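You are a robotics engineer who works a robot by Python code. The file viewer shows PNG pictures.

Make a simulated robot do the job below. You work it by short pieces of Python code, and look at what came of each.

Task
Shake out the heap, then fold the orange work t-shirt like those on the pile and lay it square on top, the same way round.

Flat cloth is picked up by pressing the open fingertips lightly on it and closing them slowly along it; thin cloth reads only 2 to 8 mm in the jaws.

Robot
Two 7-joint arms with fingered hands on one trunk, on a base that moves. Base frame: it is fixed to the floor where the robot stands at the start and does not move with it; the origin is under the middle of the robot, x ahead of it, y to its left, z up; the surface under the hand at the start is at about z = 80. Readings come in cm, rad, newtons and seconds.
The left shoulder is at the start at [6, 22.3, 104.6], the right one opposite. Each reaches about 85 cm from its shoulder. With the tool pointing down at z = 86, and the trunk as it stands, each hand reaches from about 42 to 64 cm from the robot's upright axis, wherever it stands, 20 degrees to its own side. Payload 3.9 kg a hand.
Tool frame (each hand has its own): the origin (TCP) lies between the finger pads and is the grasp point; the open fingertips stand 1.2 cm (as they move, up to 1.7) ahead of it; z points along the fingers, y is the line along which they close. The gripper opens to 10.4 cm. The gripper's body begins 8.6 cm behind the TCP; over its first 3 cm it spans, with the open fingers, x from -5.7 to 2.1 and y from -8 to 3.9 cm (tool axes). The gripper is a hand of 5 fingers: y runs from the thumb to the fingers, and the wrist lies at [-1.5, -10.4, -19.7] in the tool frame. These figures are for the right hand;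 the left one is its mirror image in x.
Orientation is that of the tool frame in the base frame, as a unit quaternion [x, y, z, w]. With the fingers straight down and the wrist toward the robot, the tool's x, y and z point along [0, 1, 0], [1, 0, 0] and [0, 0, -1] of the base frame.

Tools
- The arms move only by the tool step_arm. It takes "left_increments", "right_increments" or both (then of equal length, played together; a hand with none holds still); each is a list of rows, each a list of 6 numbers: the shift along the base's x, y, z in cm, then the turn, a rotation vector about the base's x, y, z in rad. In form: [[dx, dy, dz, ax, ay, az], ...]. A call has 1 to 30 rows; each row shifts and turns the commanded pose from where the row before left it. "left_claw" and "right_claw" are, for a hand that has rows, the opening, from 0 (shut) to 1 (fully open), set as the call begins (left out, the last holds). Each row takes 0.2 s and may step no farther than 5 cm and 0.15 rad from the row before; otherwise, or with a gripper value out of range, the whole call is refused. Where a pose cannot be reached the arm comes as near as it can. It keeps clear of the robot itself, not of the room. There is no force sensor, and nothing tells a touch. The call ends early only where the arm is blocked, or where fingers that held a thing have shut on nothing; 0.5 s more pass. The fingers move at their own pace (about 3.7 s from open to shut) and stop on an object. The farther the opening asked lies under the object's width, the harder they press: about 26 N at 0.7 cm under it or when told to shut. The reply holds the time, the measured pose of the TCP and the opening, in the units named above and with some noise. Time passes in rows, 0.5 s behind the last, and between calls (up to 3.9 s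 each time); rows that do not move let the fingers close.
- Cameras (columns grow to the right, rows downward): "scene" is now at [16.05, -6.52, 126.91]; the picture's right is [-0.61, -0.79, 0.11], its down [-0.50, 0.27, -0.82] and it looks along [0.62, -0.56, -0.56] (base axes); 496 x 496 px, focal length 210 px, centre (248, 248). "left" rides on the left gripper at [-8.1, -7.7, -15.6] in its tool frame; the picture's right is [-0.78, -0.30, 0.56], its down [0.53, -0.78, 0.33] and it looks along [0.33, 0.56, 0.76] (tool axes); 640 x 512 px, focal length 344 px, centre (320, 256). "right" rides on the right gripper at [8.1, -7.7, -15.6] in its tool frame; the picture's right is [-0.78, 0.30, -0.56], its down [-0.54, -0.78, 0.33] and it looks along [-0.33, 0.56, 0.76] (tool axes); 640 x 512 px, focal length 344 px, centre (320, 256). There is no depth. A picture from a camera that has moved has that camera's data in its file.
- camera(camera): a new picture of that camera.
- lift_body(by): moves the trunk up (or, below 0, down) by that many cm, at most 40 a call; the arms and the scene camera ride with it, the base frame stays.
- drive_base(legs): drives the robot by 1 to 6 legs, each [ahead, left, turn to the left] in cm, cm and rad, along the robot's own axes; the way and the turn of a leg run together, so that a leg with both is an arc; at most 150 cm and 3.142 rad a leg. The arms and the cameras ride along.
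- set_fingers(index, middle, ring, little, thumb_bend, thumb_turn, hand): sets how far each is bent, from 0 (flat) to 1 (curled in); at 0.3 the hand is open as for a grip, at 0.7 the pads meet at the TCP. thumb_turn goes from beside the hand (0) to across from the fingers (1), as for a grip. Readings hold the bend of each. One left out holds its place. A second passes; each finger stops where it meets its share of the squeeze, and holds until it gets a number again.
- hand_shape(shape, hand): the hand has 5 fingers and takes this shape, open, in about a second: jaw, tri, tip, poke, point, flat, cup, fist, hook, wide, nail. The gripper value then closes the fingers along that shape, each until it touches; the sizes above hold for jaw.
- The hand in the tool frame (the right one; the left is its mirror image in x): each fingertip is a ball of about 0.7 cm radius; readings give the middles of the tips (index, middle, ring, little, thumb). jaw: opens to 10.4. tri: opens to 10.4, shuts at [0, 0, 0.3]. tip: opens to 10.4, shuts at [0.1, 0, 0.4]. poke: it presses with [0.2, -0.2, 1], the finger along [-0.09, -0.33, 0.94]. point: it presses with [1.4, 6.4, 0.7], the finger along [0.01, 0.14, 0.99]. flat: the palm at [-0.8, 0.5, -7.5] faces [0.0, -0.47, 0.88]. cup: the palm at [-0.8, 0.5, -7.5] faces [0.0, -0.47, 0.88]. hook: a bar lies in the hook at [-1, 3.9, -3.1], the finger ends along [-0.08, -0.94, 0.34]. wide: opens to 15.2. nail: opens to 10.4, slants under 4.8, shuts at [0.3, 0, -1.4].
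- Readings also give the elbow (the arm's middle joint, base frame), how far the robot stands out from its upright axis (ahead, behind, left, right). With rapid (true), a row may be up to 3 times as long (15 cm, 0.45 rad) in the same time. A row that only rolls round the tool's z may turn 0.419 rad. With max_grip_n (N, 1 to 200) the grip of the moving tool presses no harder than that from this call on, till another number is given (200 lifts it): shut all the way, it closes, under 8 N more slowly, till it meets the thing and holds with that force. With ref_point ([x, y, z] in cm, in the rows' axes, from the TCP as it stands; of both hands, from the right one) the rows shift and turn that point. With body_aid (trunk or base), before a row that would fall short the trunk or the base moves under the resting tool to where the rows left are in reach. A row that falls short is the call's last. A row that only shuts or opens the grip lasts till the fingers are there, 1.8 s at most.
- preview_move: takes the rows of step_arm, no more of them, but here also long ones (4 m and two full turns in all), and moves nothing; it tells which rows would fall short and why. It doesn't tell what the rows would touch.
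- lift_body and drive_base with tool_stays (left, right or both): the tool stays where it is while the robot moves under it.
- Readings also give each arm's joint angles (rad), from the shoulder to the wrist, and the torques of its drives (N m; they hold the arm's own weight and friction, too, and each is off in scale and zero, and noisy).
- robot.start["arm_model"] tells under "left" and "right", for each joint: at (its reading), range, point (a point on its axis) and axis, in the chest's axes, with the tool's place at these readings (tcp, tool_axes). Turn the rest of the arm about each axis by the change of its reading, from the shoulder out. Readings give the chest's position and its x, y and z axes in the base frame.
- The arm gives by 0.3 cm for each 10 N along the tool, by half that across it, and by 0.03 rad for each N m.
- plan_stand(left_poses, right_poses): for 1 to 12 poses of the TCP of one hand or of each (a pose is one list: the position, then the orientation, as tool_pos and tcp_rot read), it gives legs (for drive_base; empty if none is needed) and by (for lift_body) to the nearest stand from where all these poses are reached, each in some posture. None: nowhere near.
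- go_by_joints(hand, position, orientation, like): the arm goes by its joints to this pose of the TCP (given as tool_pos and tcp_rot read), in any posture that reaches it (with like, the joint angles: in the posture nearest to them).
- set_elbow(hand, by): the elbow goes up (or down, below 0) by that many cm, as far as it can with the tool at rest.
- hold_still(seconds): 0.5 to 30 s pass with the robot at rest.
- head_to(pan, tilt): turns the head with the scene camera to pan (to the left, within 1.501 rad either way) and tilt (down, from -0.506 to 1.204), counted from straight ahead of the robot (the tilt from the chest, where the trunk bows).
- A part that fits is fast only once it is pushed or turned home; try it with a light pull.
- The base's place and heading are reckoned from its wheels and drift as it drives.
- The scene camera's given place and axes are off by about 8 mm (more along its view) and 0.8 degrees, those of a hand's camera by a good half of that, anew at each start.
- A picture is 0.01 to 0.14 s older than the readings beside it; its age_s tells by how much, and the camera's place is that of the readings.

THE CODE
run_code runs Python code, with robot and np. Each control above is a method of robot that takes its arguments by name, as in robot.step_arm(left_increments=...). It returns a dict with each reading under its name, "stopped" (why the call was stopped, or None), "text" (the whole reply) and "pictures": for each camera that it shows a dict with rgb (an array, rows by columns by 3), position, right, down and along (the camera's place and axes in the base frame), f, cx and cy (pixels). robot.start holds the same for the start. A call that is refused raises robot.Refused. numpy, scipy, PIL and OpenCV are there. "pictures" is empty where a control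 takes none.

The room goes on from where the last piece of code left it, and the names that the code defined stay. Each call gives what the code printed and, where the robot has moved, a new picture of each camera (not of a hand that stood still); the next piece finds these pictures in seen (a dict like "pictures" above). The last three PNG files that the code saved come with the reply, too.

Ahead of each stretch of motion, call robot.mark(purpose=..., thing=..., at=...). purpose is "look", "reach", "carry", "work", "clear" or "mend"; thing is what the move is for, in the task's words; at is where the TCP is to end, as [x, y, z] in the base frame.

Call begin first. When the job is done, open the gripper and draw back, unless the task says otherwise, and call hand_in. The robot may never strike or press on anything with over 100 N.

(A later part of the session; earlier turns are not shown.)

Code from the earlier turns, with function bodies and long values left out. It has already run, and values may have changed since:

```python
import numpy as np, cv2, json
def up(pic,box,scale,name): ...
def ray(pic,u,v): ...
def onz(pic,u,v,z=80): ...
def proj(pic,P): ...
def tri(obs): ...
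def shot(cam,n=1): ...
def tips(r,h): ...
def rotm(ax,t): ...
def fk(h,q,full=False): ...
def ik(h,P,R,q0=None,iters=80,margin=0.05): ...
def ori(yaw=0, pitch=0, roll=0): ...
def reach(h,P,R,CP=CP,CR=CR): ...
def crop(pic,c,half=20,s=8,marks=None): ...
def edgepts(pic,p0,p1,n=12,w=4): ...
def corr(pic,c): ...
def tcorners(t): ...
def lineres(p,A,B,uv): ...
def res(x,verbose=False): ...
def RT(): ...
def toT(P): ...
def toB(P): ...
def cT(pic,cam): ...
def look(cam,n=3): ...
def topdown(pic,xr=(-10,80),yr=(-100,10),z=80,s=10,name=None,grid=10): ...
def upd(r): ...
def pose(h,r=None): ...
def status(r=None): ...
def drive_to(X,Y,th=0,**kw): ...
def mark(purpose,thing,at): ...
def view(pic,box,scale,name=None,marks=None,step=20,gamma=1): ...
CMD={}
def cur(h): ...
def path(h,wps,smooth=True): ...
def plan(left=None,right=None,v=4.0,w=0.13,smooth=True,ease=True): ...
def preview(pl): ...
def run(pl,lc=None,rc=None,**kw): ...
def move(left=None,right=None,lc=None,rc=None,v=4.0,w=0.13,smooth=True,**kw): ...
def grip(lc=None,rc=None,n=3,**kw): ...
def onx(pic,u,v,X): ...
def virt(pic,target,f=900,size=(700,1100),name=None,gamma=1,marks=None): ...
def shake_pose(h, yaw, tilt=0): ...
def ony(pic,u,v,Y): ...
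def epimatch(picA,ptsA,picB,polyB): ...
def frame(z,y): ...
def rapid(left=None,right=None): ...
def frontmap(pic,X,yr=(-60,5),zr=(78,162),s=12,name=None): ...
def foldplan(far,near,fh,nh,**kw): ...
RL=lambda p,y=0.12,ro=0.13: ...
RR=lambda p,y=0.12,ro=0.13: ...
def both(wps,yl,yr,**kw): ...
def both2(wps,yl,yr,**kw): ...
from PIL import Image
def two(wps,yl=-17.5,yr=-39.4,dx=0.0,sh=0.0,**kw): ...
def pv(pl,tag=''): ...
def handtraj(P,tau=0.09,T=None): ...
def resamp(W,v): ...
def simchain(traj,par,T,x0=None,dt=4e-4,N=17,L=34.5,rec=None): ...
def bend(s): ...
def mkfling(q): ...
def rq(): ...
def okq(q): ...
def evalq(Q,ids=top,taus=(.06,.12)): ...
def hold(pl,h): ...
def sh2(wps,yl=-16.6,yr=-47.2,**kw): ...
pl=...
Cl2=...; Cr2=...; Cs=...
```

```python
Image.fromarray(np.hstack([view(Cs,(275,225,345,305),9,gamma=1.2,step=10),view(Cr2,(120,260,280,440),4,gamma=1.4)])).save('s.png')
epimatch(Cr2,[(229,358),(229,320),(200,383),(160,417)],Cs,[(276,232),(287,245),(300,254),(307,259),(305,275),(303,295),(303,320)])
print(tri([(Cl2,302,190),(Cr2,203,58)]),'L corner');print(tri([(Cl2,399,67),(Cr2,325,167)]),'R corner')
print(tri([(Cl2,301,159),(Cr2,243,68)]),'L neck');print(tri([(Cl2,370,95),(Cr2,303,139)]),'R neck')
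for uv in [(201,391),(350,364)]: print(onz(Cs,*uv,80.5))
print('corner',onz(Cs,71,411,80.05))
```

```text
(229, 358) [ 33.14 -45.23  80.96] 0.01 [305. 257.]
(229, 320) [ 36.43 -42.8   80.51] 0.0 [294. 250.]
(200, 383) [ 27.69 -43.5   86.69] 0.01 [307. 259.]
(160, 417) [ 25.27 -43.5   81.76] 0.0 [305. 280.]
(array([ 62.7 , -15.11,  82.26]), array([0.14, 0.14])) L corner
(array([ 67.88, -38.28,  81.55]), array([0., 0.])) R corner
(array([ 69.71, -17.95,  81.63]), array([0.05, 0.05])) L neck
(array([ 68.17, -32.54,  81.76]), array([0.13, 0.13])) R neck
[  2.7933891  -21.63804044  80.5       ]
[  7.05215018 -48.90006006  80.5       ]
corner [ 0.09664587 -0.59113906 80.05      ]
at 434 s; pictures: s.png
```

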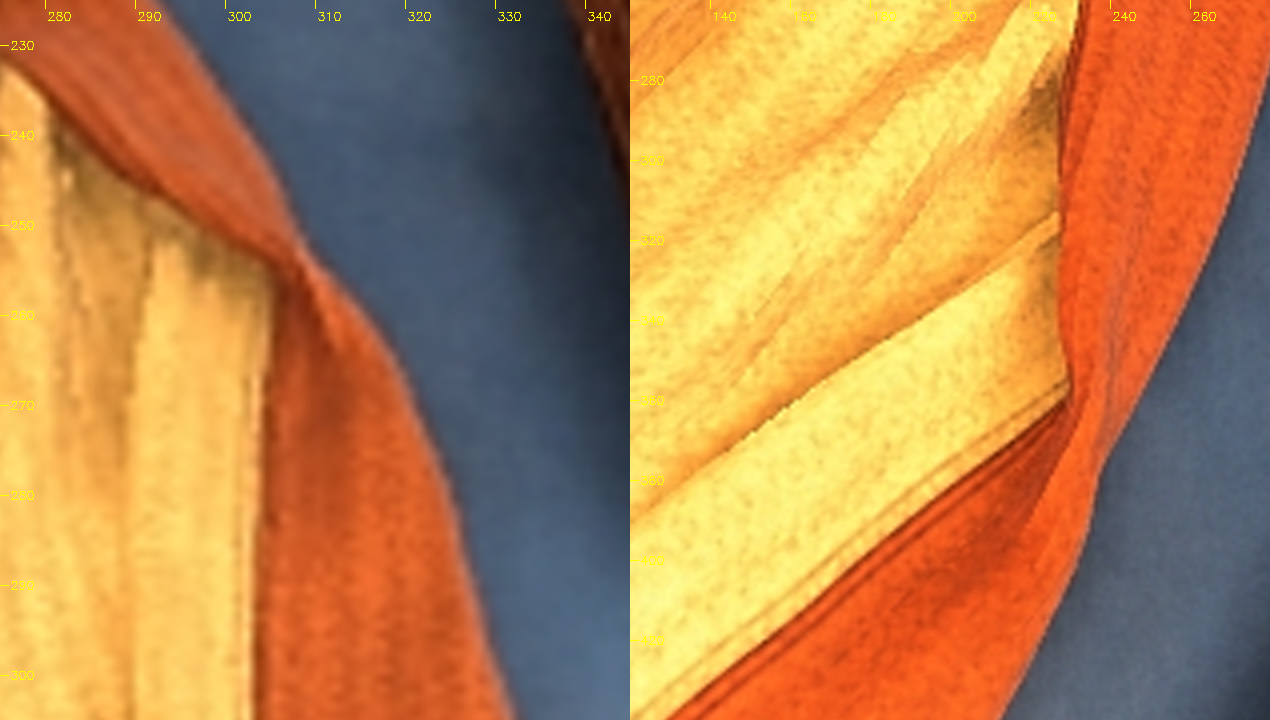

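```python
pl=plan(right=[([29,-41.5,90],ori(1.2,0.02,-.03)),([28.8,-41,85.5],ori(1.4,0,-.03)),([28.8,-41,81.85],ori(1.4,-0.03,-.03))],v=[4,3,1.8],w=.14)
if pv(pl):
    mark('reach','right flap of the t-shirt',[28.8,-41,81.85])
    run(pl,rc=0.3);grip(rc=0,n=1)
    mark('work','t-shirt (draw the right flap in)',[28.4,-36.7,82.6])
    run(plan(right=[([28.7,-40,84.3],ori(1.4,0.05,-.03))],v=1.3));status()
    Cs=look('scene',4);Cr2=look('right',2);Cl2=look('left',2)
    Image.fromarray(np.hstack([view(Cs,(235,215,355,335),6,gamma=1.2,step=10),view(Cr2,(180,220,420,460),3,gamma=1.4)])).save('s.png')
```

```text
OK
left [ 28.97 -14.9  100.07] yaw,pitch,roll [-0.2  0.1  0. ] open 3.98 q [1.77, 0.775, -1.103, 2.063, 1.162, -1.614, 0.99] elbow [  9.  15. 106.]
right [ 28.75 -39.81  84.34] yaw,pitch,roll [ 1.4   0.04 -0.03] open 0.0 q [1.607, 0.831, -1.41, 1.754, 1.824, -1.033, -0.583] elbow [  7. -74. 102.]
t 441.7 base [-21.4 -28.3] -0.006 trunk [-17.1, 22.1] out [57.0, 42.0, 51.0, 52.0] stopped None
at 442 s; pictures: scene, right, s.png
```

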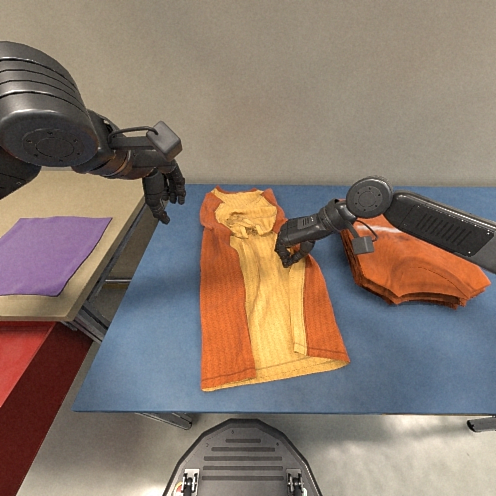

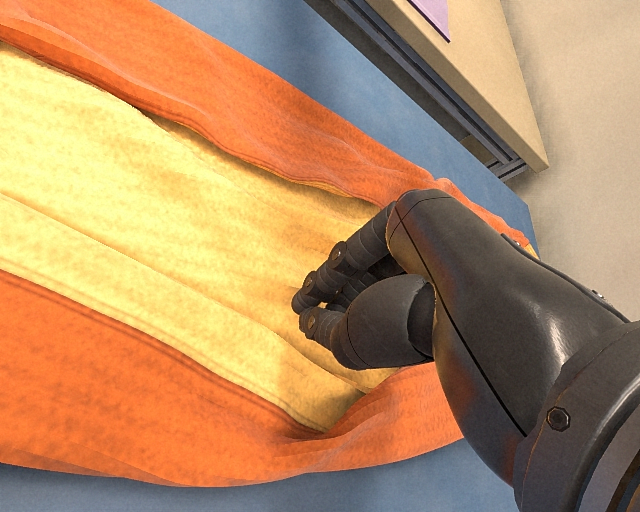

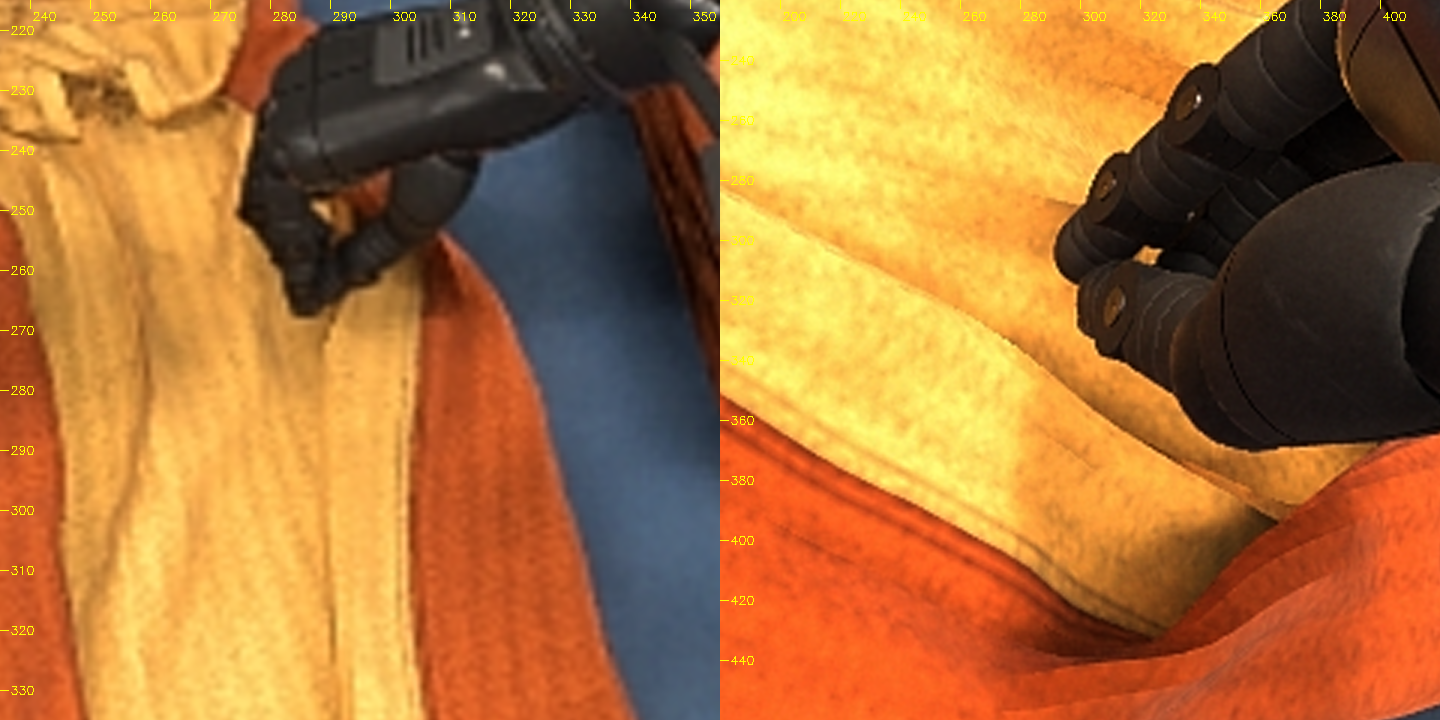

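```python
Image.fromarray(np.hstack([topdown(p,(15,50),(-54,-34),z,22,grid=5) for p,z in ((Cs,80.6),(Cr2,80.6),(Cs,82.5),(Cr2,82.5))])).save('a.png')
```

```text
at 442 s; pictures: a.png
```

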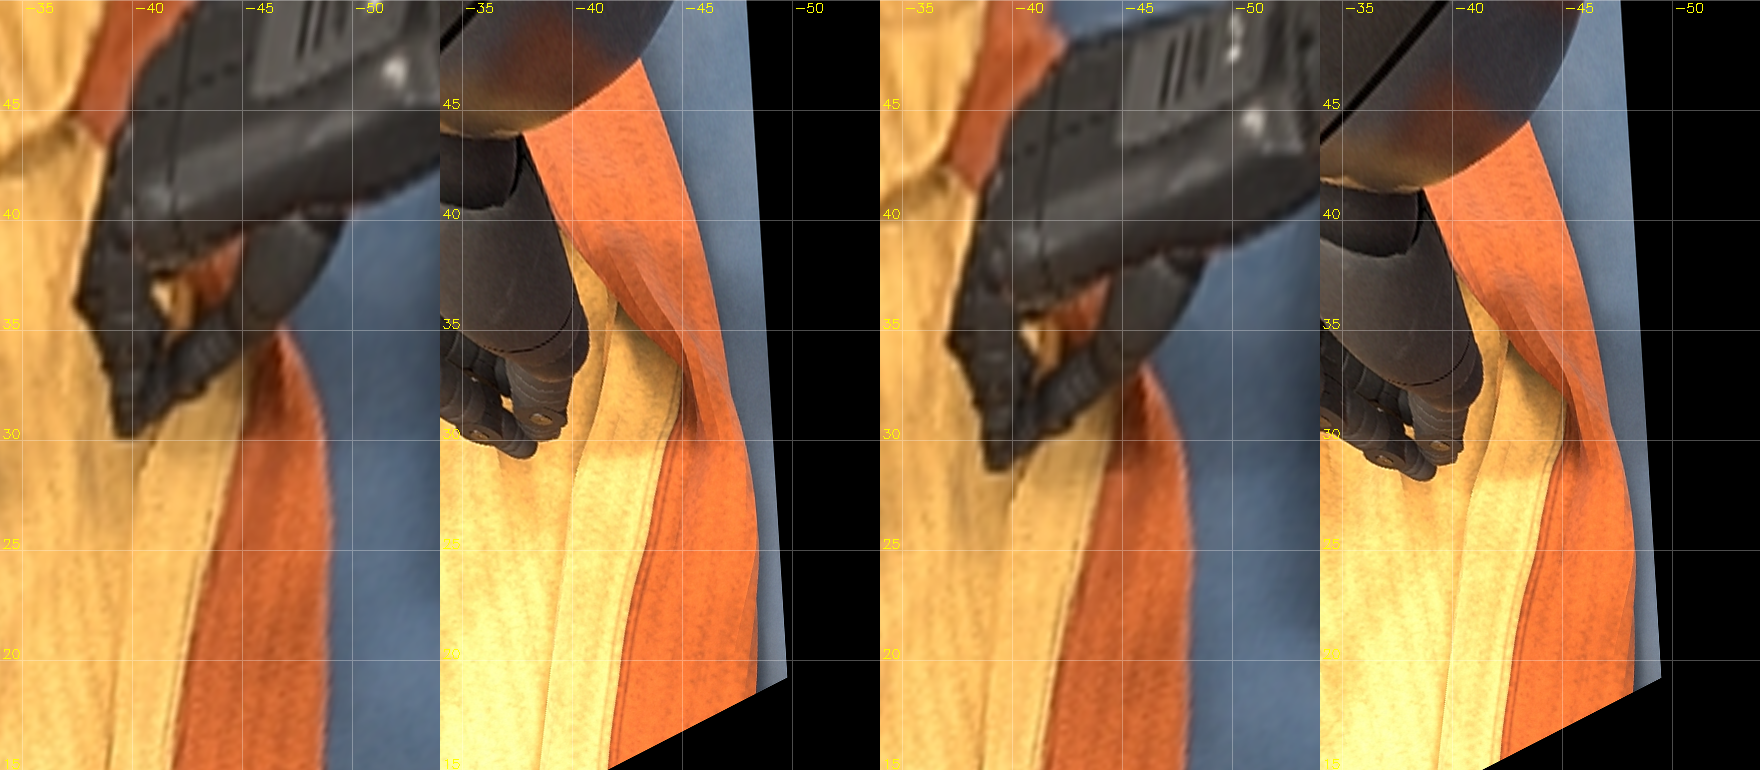

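```python
mark('reach','right flap of the t-shirt',[28.5,-41.2,81.45])
grip(rc=0.3,n=1)
run(plan(right=[([28.5,-41.2,82.8],ori(1.4,0.0,-.03)),([28.5,-41.2,81.42],ori(1.4,0.0,-.03))],v=1.3));grip(rc=0,n=1)
mark('work','t-shirt (draw the right flap in)',[28.2,-36.7,82.6])
run(plan(right=[([28.4,-40.3,84.0],ori(1.4,0.05,-.03))],v=1.3));status()
Cs=look('scene',4);Cr2=look('right',2)
Image.fromarray(np.hstack([view(Cs,(235,215,355,335),6,gamma=1.2,step=10),view(Cr2,(180,220,420,460),3,gamma=1.4)])).save('s.png')
```

```text
left [ 28.98 -14.9  100.08] yaw,pitch,roll [-0.2  0.1  0. ] open 3.98 q [1.772, 0.775, -1.101, 2.063, 1.164, -1.616, 0.99] elbow [  9.  15. 106.]
right [ 28.47 -40.06  84.02] yaw,pitch,roll [ 1.4   0.05 -0.03] open 0.0 q [1.606, 0.846, -1.421, 1.77, 1.827, -1.016, -0.588] elbow [  7. -74. 102.]
t 448.1 base [-21.4 -28.3] -0.006 trunk [-17.1, 22.1] out [57.0, 42.0, 51.0, 53.0] stopped None
at 448 s; pictures: scene, right, s.png
```

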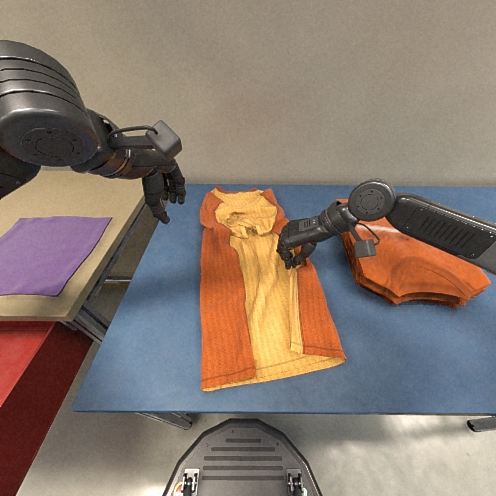

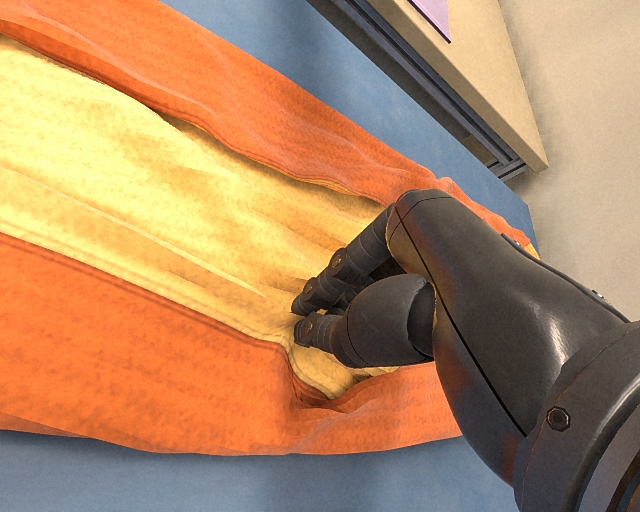

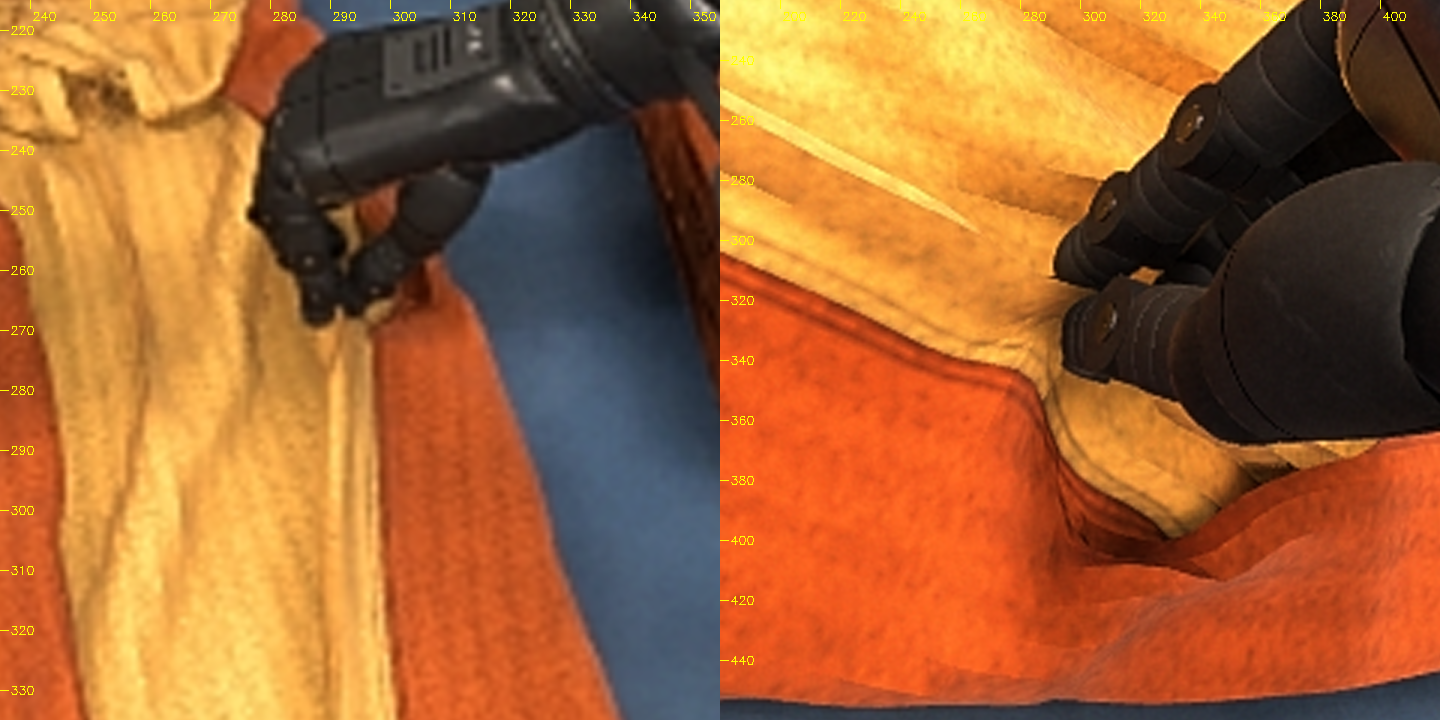

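```python
run(plan(right=[([28.3,-38.6,83.5],ori(1.4,0.15,-.03)),([28.3,-38.0,82.2],ori(1.4,0.15,-.03))],v=1.0))
mark('clear','right flap of the t-shirt',[29,-45,98])
grip(rc=0.33,n=1)
pl=plan(right=[([28.3,-38.3,86.5],ori(1.38,0.12,-.03)),([29.5,-44.5,97],ori(0.35,0.1,0.05))],v=[2,4],w=.14)
if pv(pl):
    run(pl);status()
    Cl2=look('left',2);Cs=look('scene',4);Cr2=look('right',2)
    Image.fromarray(np.hstack([topdown(p,(-2,72),(-56,-8),81.0,12,grid=5) for p in (Cs,Cr2)])).save('a.png')
```

```text
OK
left [ 28.99 -14.92 100.04] yaw,pitch,roll [-0.2  0.1  0. ] open 3.98 q [1.772, 0.775, -1.101, 2.063, 1.162, -1.614, 0.99] elbow [  9.  15. 106.]
right [ 29.54 -44.24  97.07] yaw,pitch,roll [0.35 0.1  0.05] open 3.56 q [1.925, 0.96, -1.41, 2.056, 1.312, -1.22, 0.824] elbow [  4. -77. 108.]
t 453.2 base [-21.4 -28.3] -0.006 trunk [-17.1, 22.1] out [58.0, 42.0, 51.0, 55.0] stopped None
at 453 s; pictures: scene, right, a.png
```

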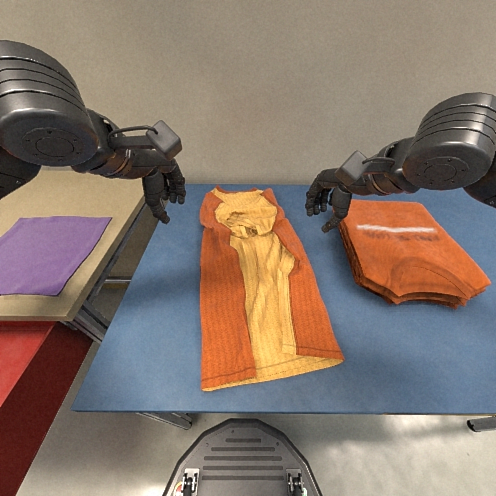

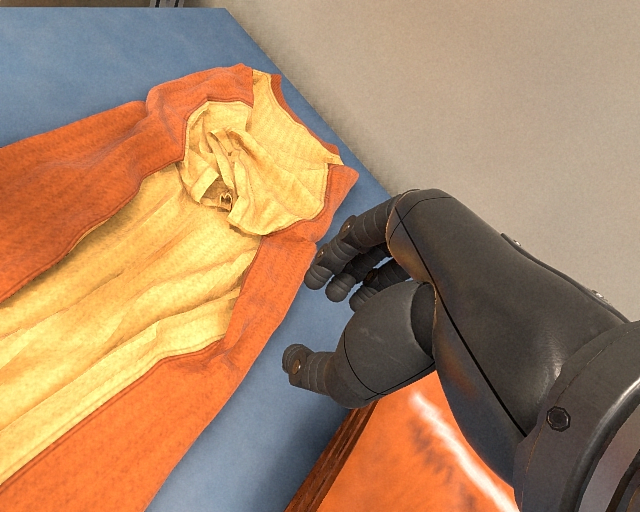

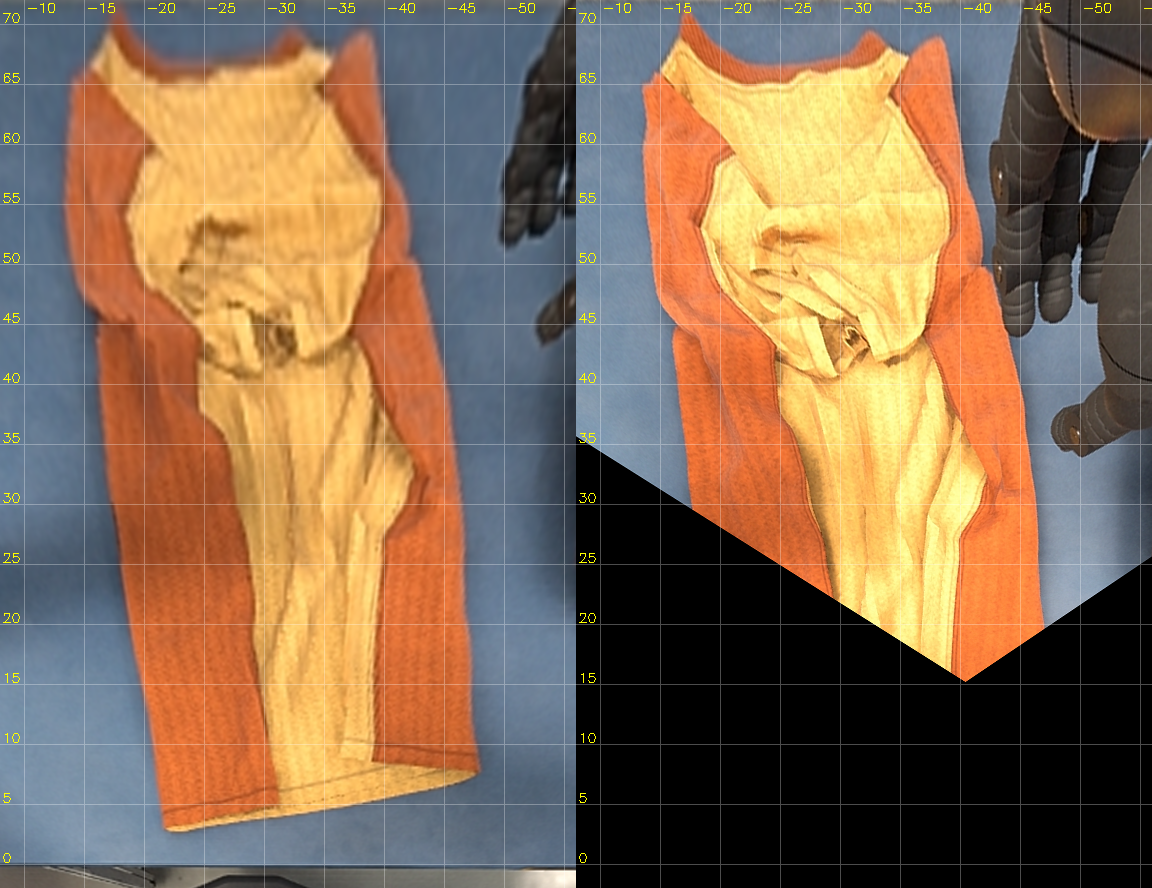

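```python
mark('reach','hem of the t-shirt',[5.5,-24.8,81.2])
drive_to(-51,-34,0);CMD.clear();status()
Cl2=look('left',2);Cs=look('scene',4);Cr2=look('right',2)
Image.fromarray(np.hstack([topdown(p,(-6,26),(-54,-14),80.5,15,grid=5) for p in (Cs,Cl2,Cr2)])).save('a.png')
topdown(Cs,(-6,76),(-92,6),80.3,10,'b.png',grid=5);
```

```text
left [ -0.76 -20.65 100.11] yaw,pitch,roll [-0.2  0.1  0. ] open 3.98 q [1.772, 0.775, -1.101, 2.063, 1.162, -1.616, 0.99] elbow [-21.  10. 106.]
right [ -0.13 -50.01  97.09] yaw,pitch,roll [0.35 0.11 0.05] open 3.56 q [1.925, 0.962, -1.41, 2.054, 1.314, -1.22, 0.82] elbow [-25. -82. 108.]
t 455.7 base [-51.4 -34.3] -0.005 trunk [-17.0, 22.1] out [58.0, 42.0, 51.0, 55.0] stopped None
at 456 s; pictures: scene, right, left, a.png, b.png
```

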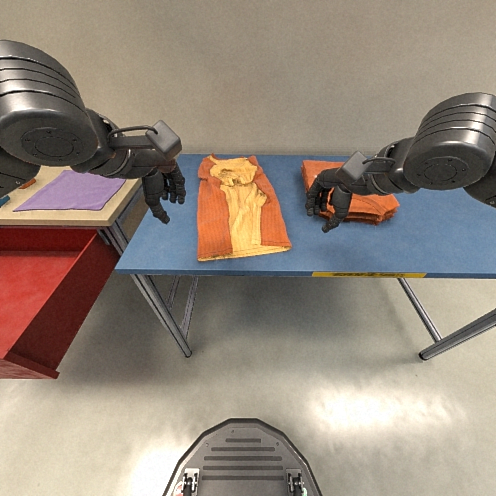

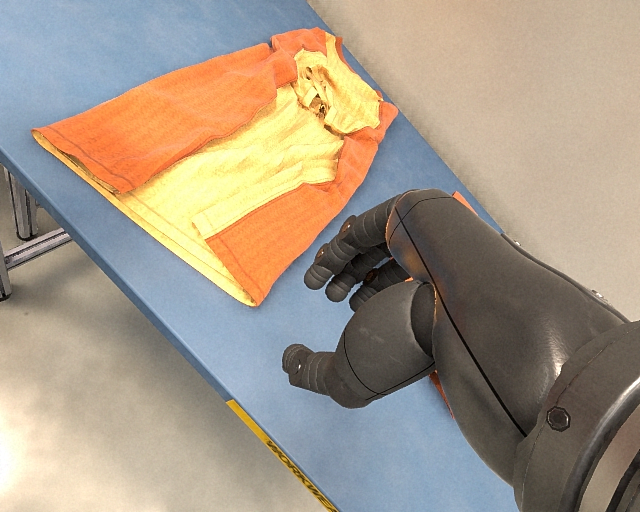

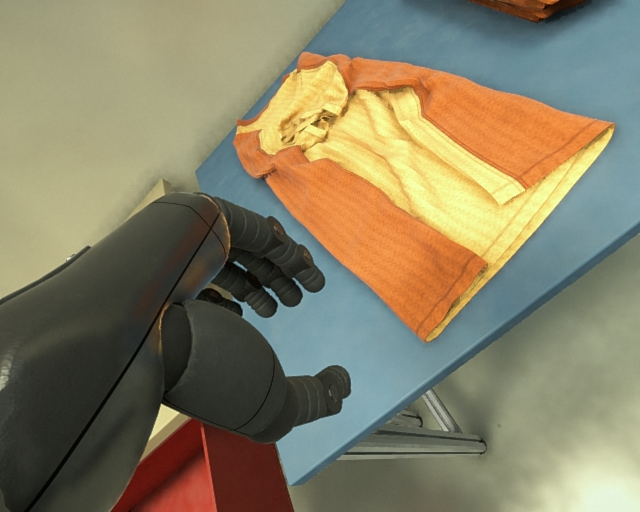

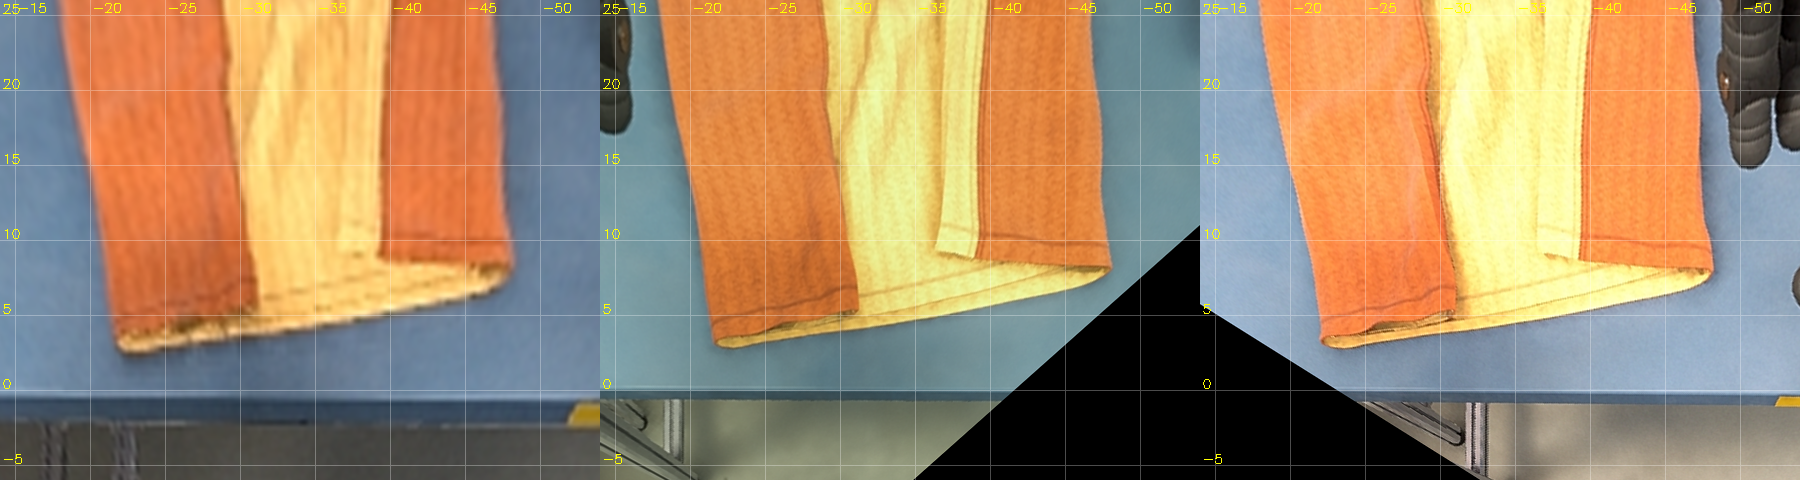

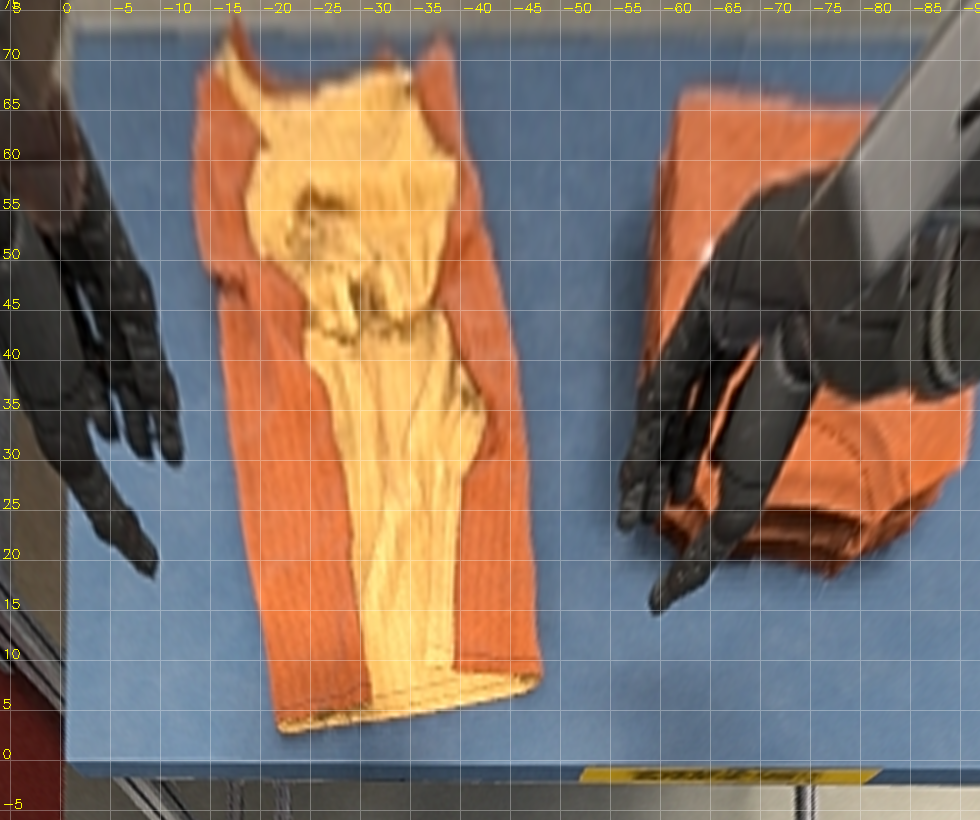

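```python
HS=0.14;RS=rotm([0,0,1],HS)
SL=lambda p,y=.11,ro=.1: RS@RL(p,y,ro)
SR=lambda p,y=.11,ro=.1: RS@RR(p,y,ro)
GL=np.array([5.2,-24.6]);GR=np.array([8.7,-45.0]);AX=np.array([np.cos(HS),np.sin(HS)])
pl=plan(left=[([*GL,87],SL(0.05)),([*GL,81.2],SL(0.06))],right=[([*GR,87],SR(0.05)),([*GR,81.2],SR(0.06))],v=[4,1.8])
if pv(pl):
    run(pl,lc=0.45,rc=0.45);status()
    G0={k:look(k,1) for k in ('left','right')}
    grip(lc=0,rc=0,n=1)
    mark('work','t-shirt (fold the hem up to the shoulders)',[45,-19,84])
    pl=plan(left=[([*(GL-1.5*AX),84.3],SL(0.03))],right=[([*(GR-1.5*AX),84.3],SR(0.03))],v=1.6)
    run(pl)
    G1={k:look(k,1) for k in ('left','right')}
    Image.fromarray(np.vstack([np.hstack([view(G['left'],(240,220,480,440),2.8),view(G['right'],(160,220,400,440),2.8)]) for G in (G0,G1)])).save('a.png')
```

```text
OK
left [  5.24 -24.58  81.42] yaw,pitch,roll [ 0.03  0.07 -0.1 ] open 4.62 q [1.428, 0.639, -1.314, 1.899, 0.702, -1.393, 1.292] elbow [-19.   6.  96.]
right [  8.72 -44.99  81.34] yaw,pitch,roll [0.25 0.06 0.1 ] open 4.68 q [1.642, 0.693, -1.564, 1.719, 0.99, -0.984, 0.967] elbow [-19. -76. 102.]
t 457.9 base [-51.4 -34.3] -0.005 trunk [-17.0, 22.1] out [67.0, 42.0, 47.0, 48.0] stopped None
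at 463 s; pictures: scene, right, left, a.png
```

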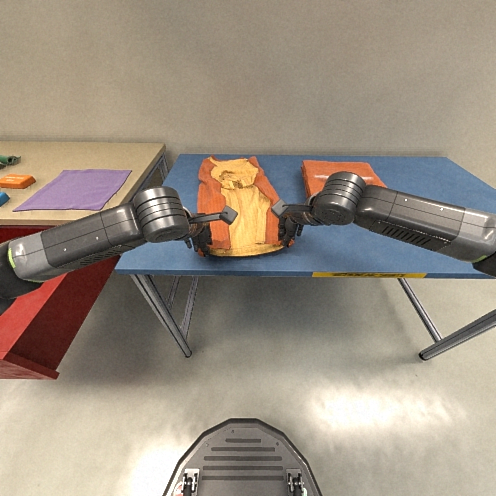

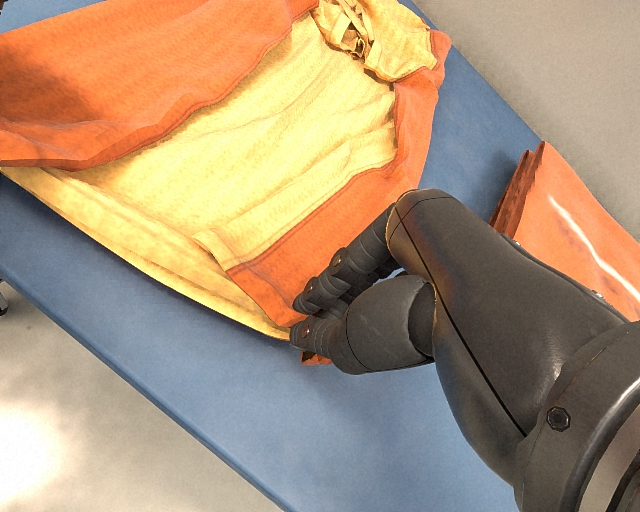

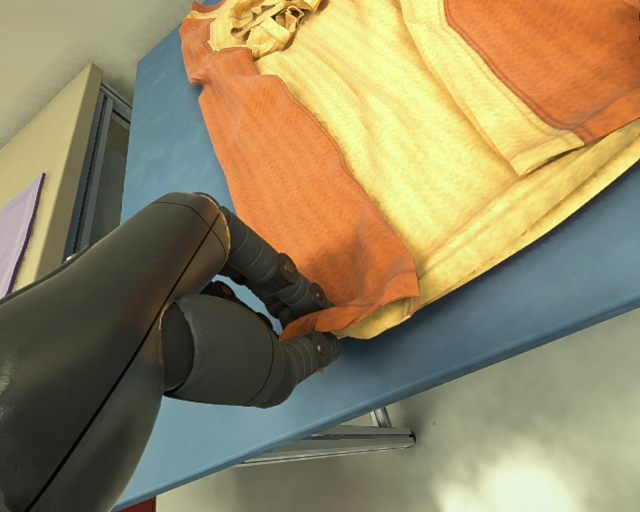

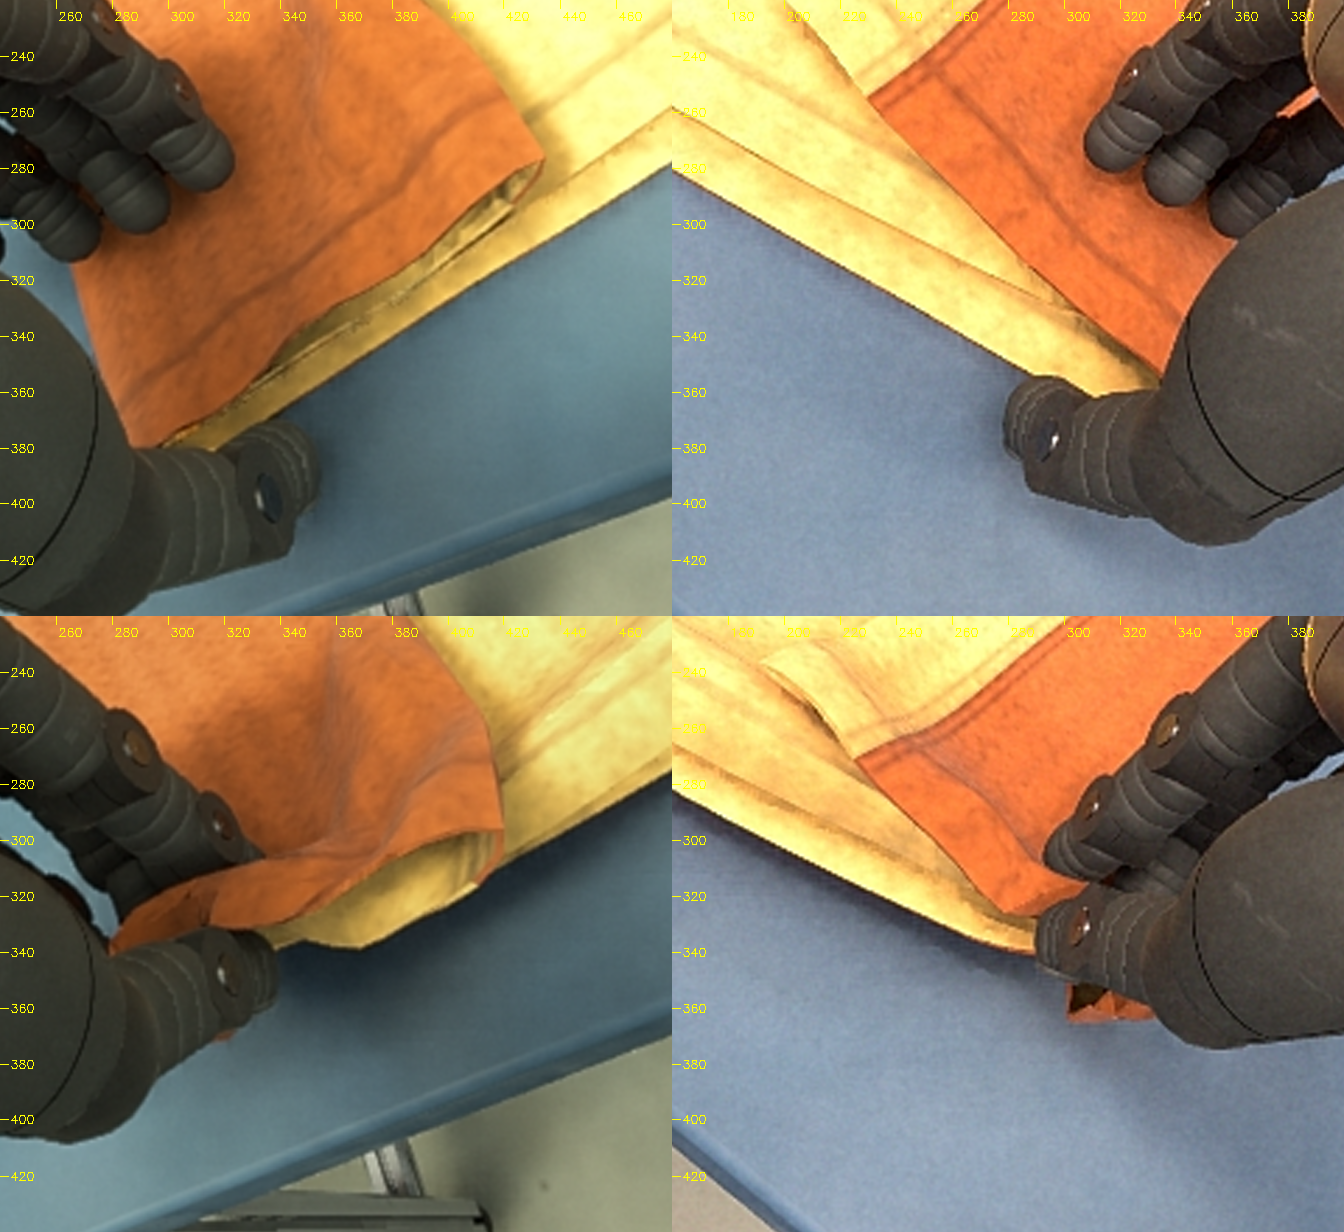

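```python
def hemp(wps,**kw):
    return plan(left=[([*(GL+a*AX),z],SL(p)) for a,z,p in wps],right=[([*(GR+a*AX),z],SR(p)) for a,z,p in wps],**kw)
for a in (-17.5,-16.5,-15.5):
    pl=hemp([(-8,84.6,-0.02),(a,85,-0.1)],v=2.2)
    if pv(pl,str(a)):
        run(pl);status();AEND=a;break
Cl2=look('left',2);Cs=look('scene',4);Cr2=look('right',2)
Image.fromarray(np.hstack([topdown(p,(-12,62),(-56,-10),81.3,12,grid=5) for p in (Cs,Cl2,Cr2)])).save('a.png')
```

```text
-17.5 OK
left [-12.07 -27.08  84.95] yaw,pitch,roll [ 0.03 -0.1  -0.1 ] open 0.0 q [1.508, 0.627, -1.295, 2.382, 0.962, -1.784, 1.669] elbow [-18.   6.  99.]
right [ -8.57 -47.49  84.93] yaw,pitch,roll [ 0.25 -0.1   0.1 ] open 0.0 q [1.742, 0.944, -1.532, 2.295, 1.134, -1.283, 1.199] elbow [-25. -82. 105.]
t 467.2 base [-51.4 -34.3] -0.005 trunk [-17.0, 22.1] out [48.0, 42.0, 47.0, 54.0] stopped None
at 468 s; pictures: scene, right, left, a.png
```

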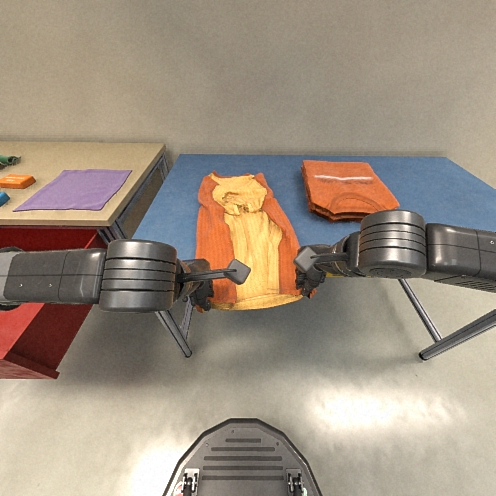

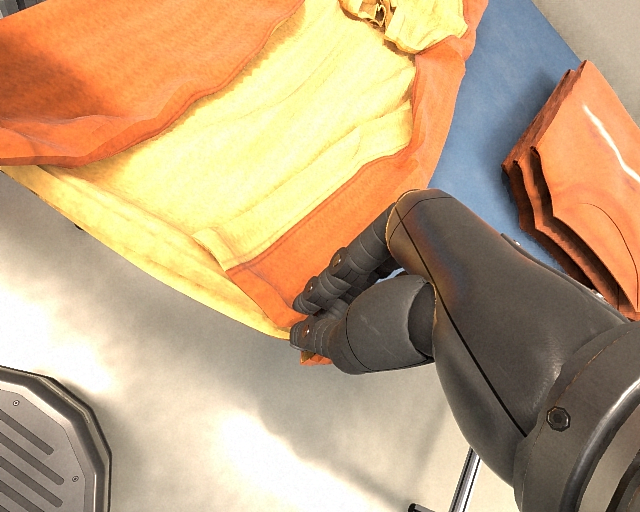

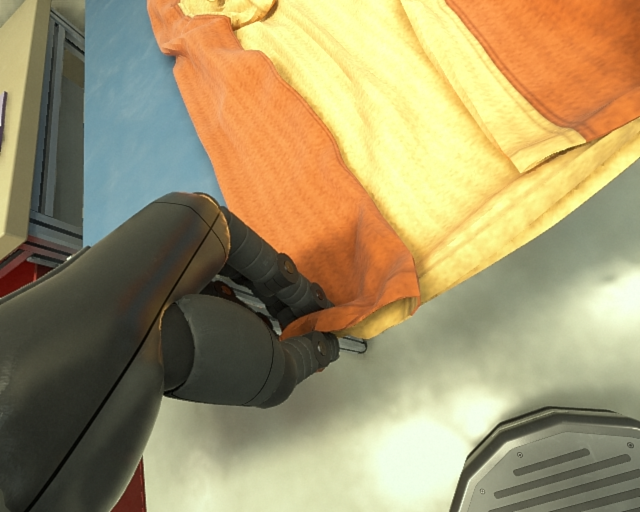

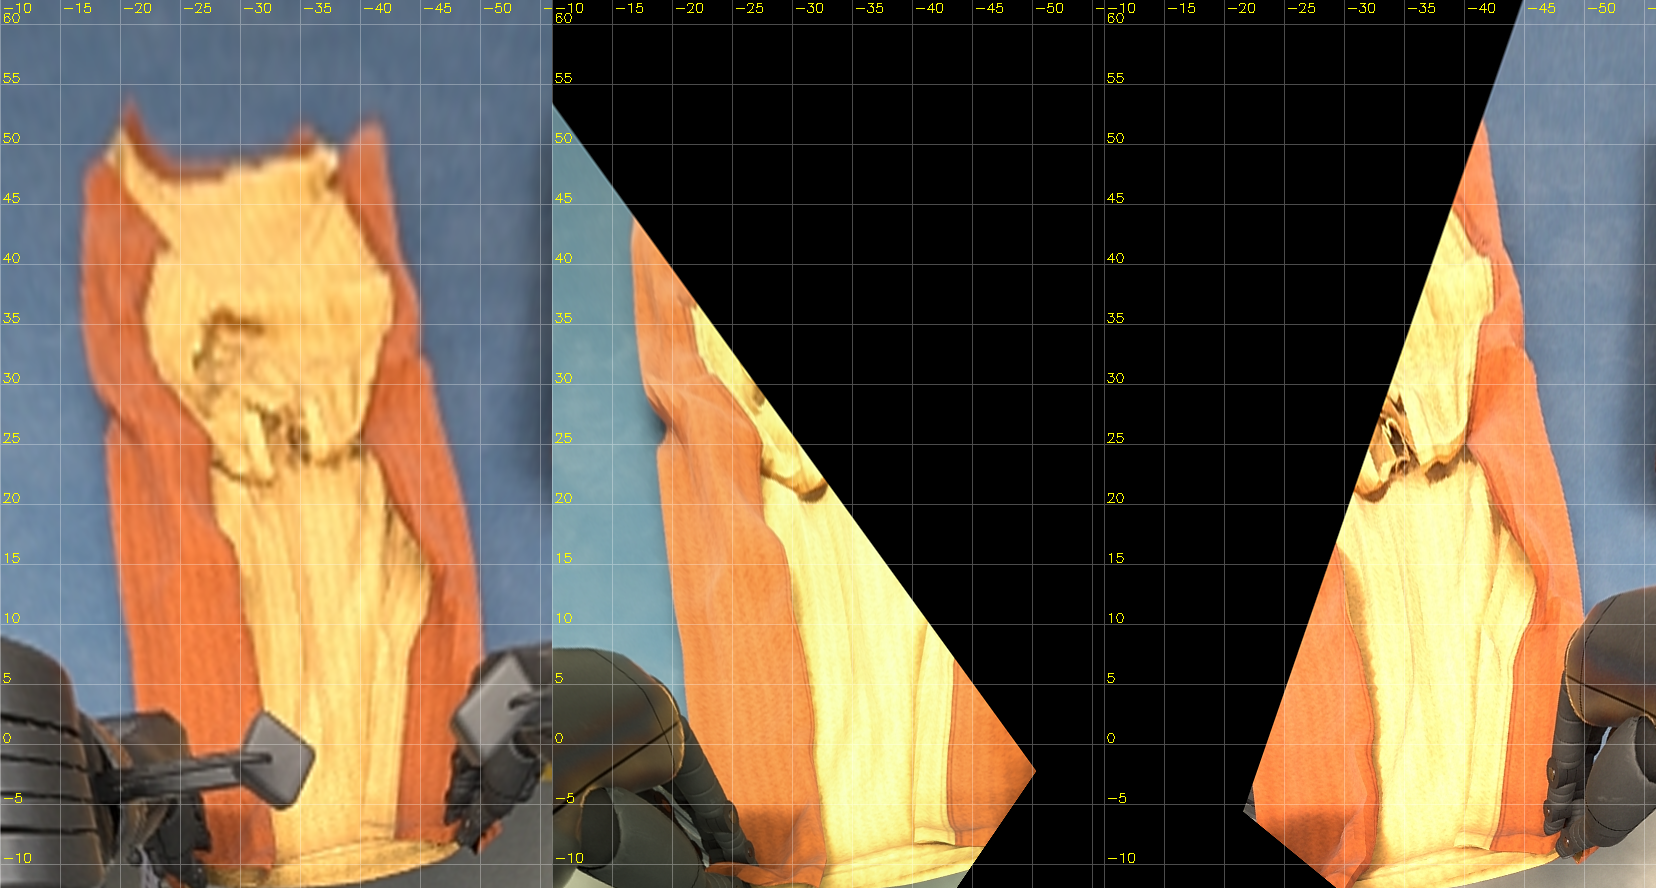

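```python
pl=hemp([(-8.5,91.5,-0.03),(1,100,0.05),(10.5,107.3,0.15),(18,103,0.15)],v=3,w=.1)
if pv(pl):
    run(pl)
    drive_to(-21.6,-33.5,0,tool_stays='both');CMD.clear();status()
    Cl2=look('left',2);Cs=look('scene',4);Cr2=look('right',2)
    Image.fromarray(np.hstack([topdown(p,(25,62),(-52,-10),81.3,14,grid=5) for p in (Cs,Cl2,Cr2)])).save('a.png')
    pv(hemp([(28,95,0.05),(35,87.5,-0.1),(37.4,84,-.15)],v=3),'rest')
```

```text
OK
left [ 22.6  -22.03 103.06] yaw,pitch,roll [ 0.04  0.15 -0.1 ] open 0.0 q [1.862, 0.689, -1.04, 2.244, 1.199, -1.861, 1.435] elbow [ 10.   9. 108.]
right [ 26.09 -42.48 103.02] yaw,pitch,roll [0.26 0.14 0.1 ] open 0.0 q [2.077, 0.791, -1.36, 2.107, 1.333, -1.388, 1.147] elbow [  7. -78. 113.]
t 478.5 base [-22.2 -33.3] 0.009 trunk [-16.9, 22.3] out [53.0, 43.0, 49.0, 51.0] stopped None
rest OK
at 479 s; pictures: scene, right, left, a.png
```

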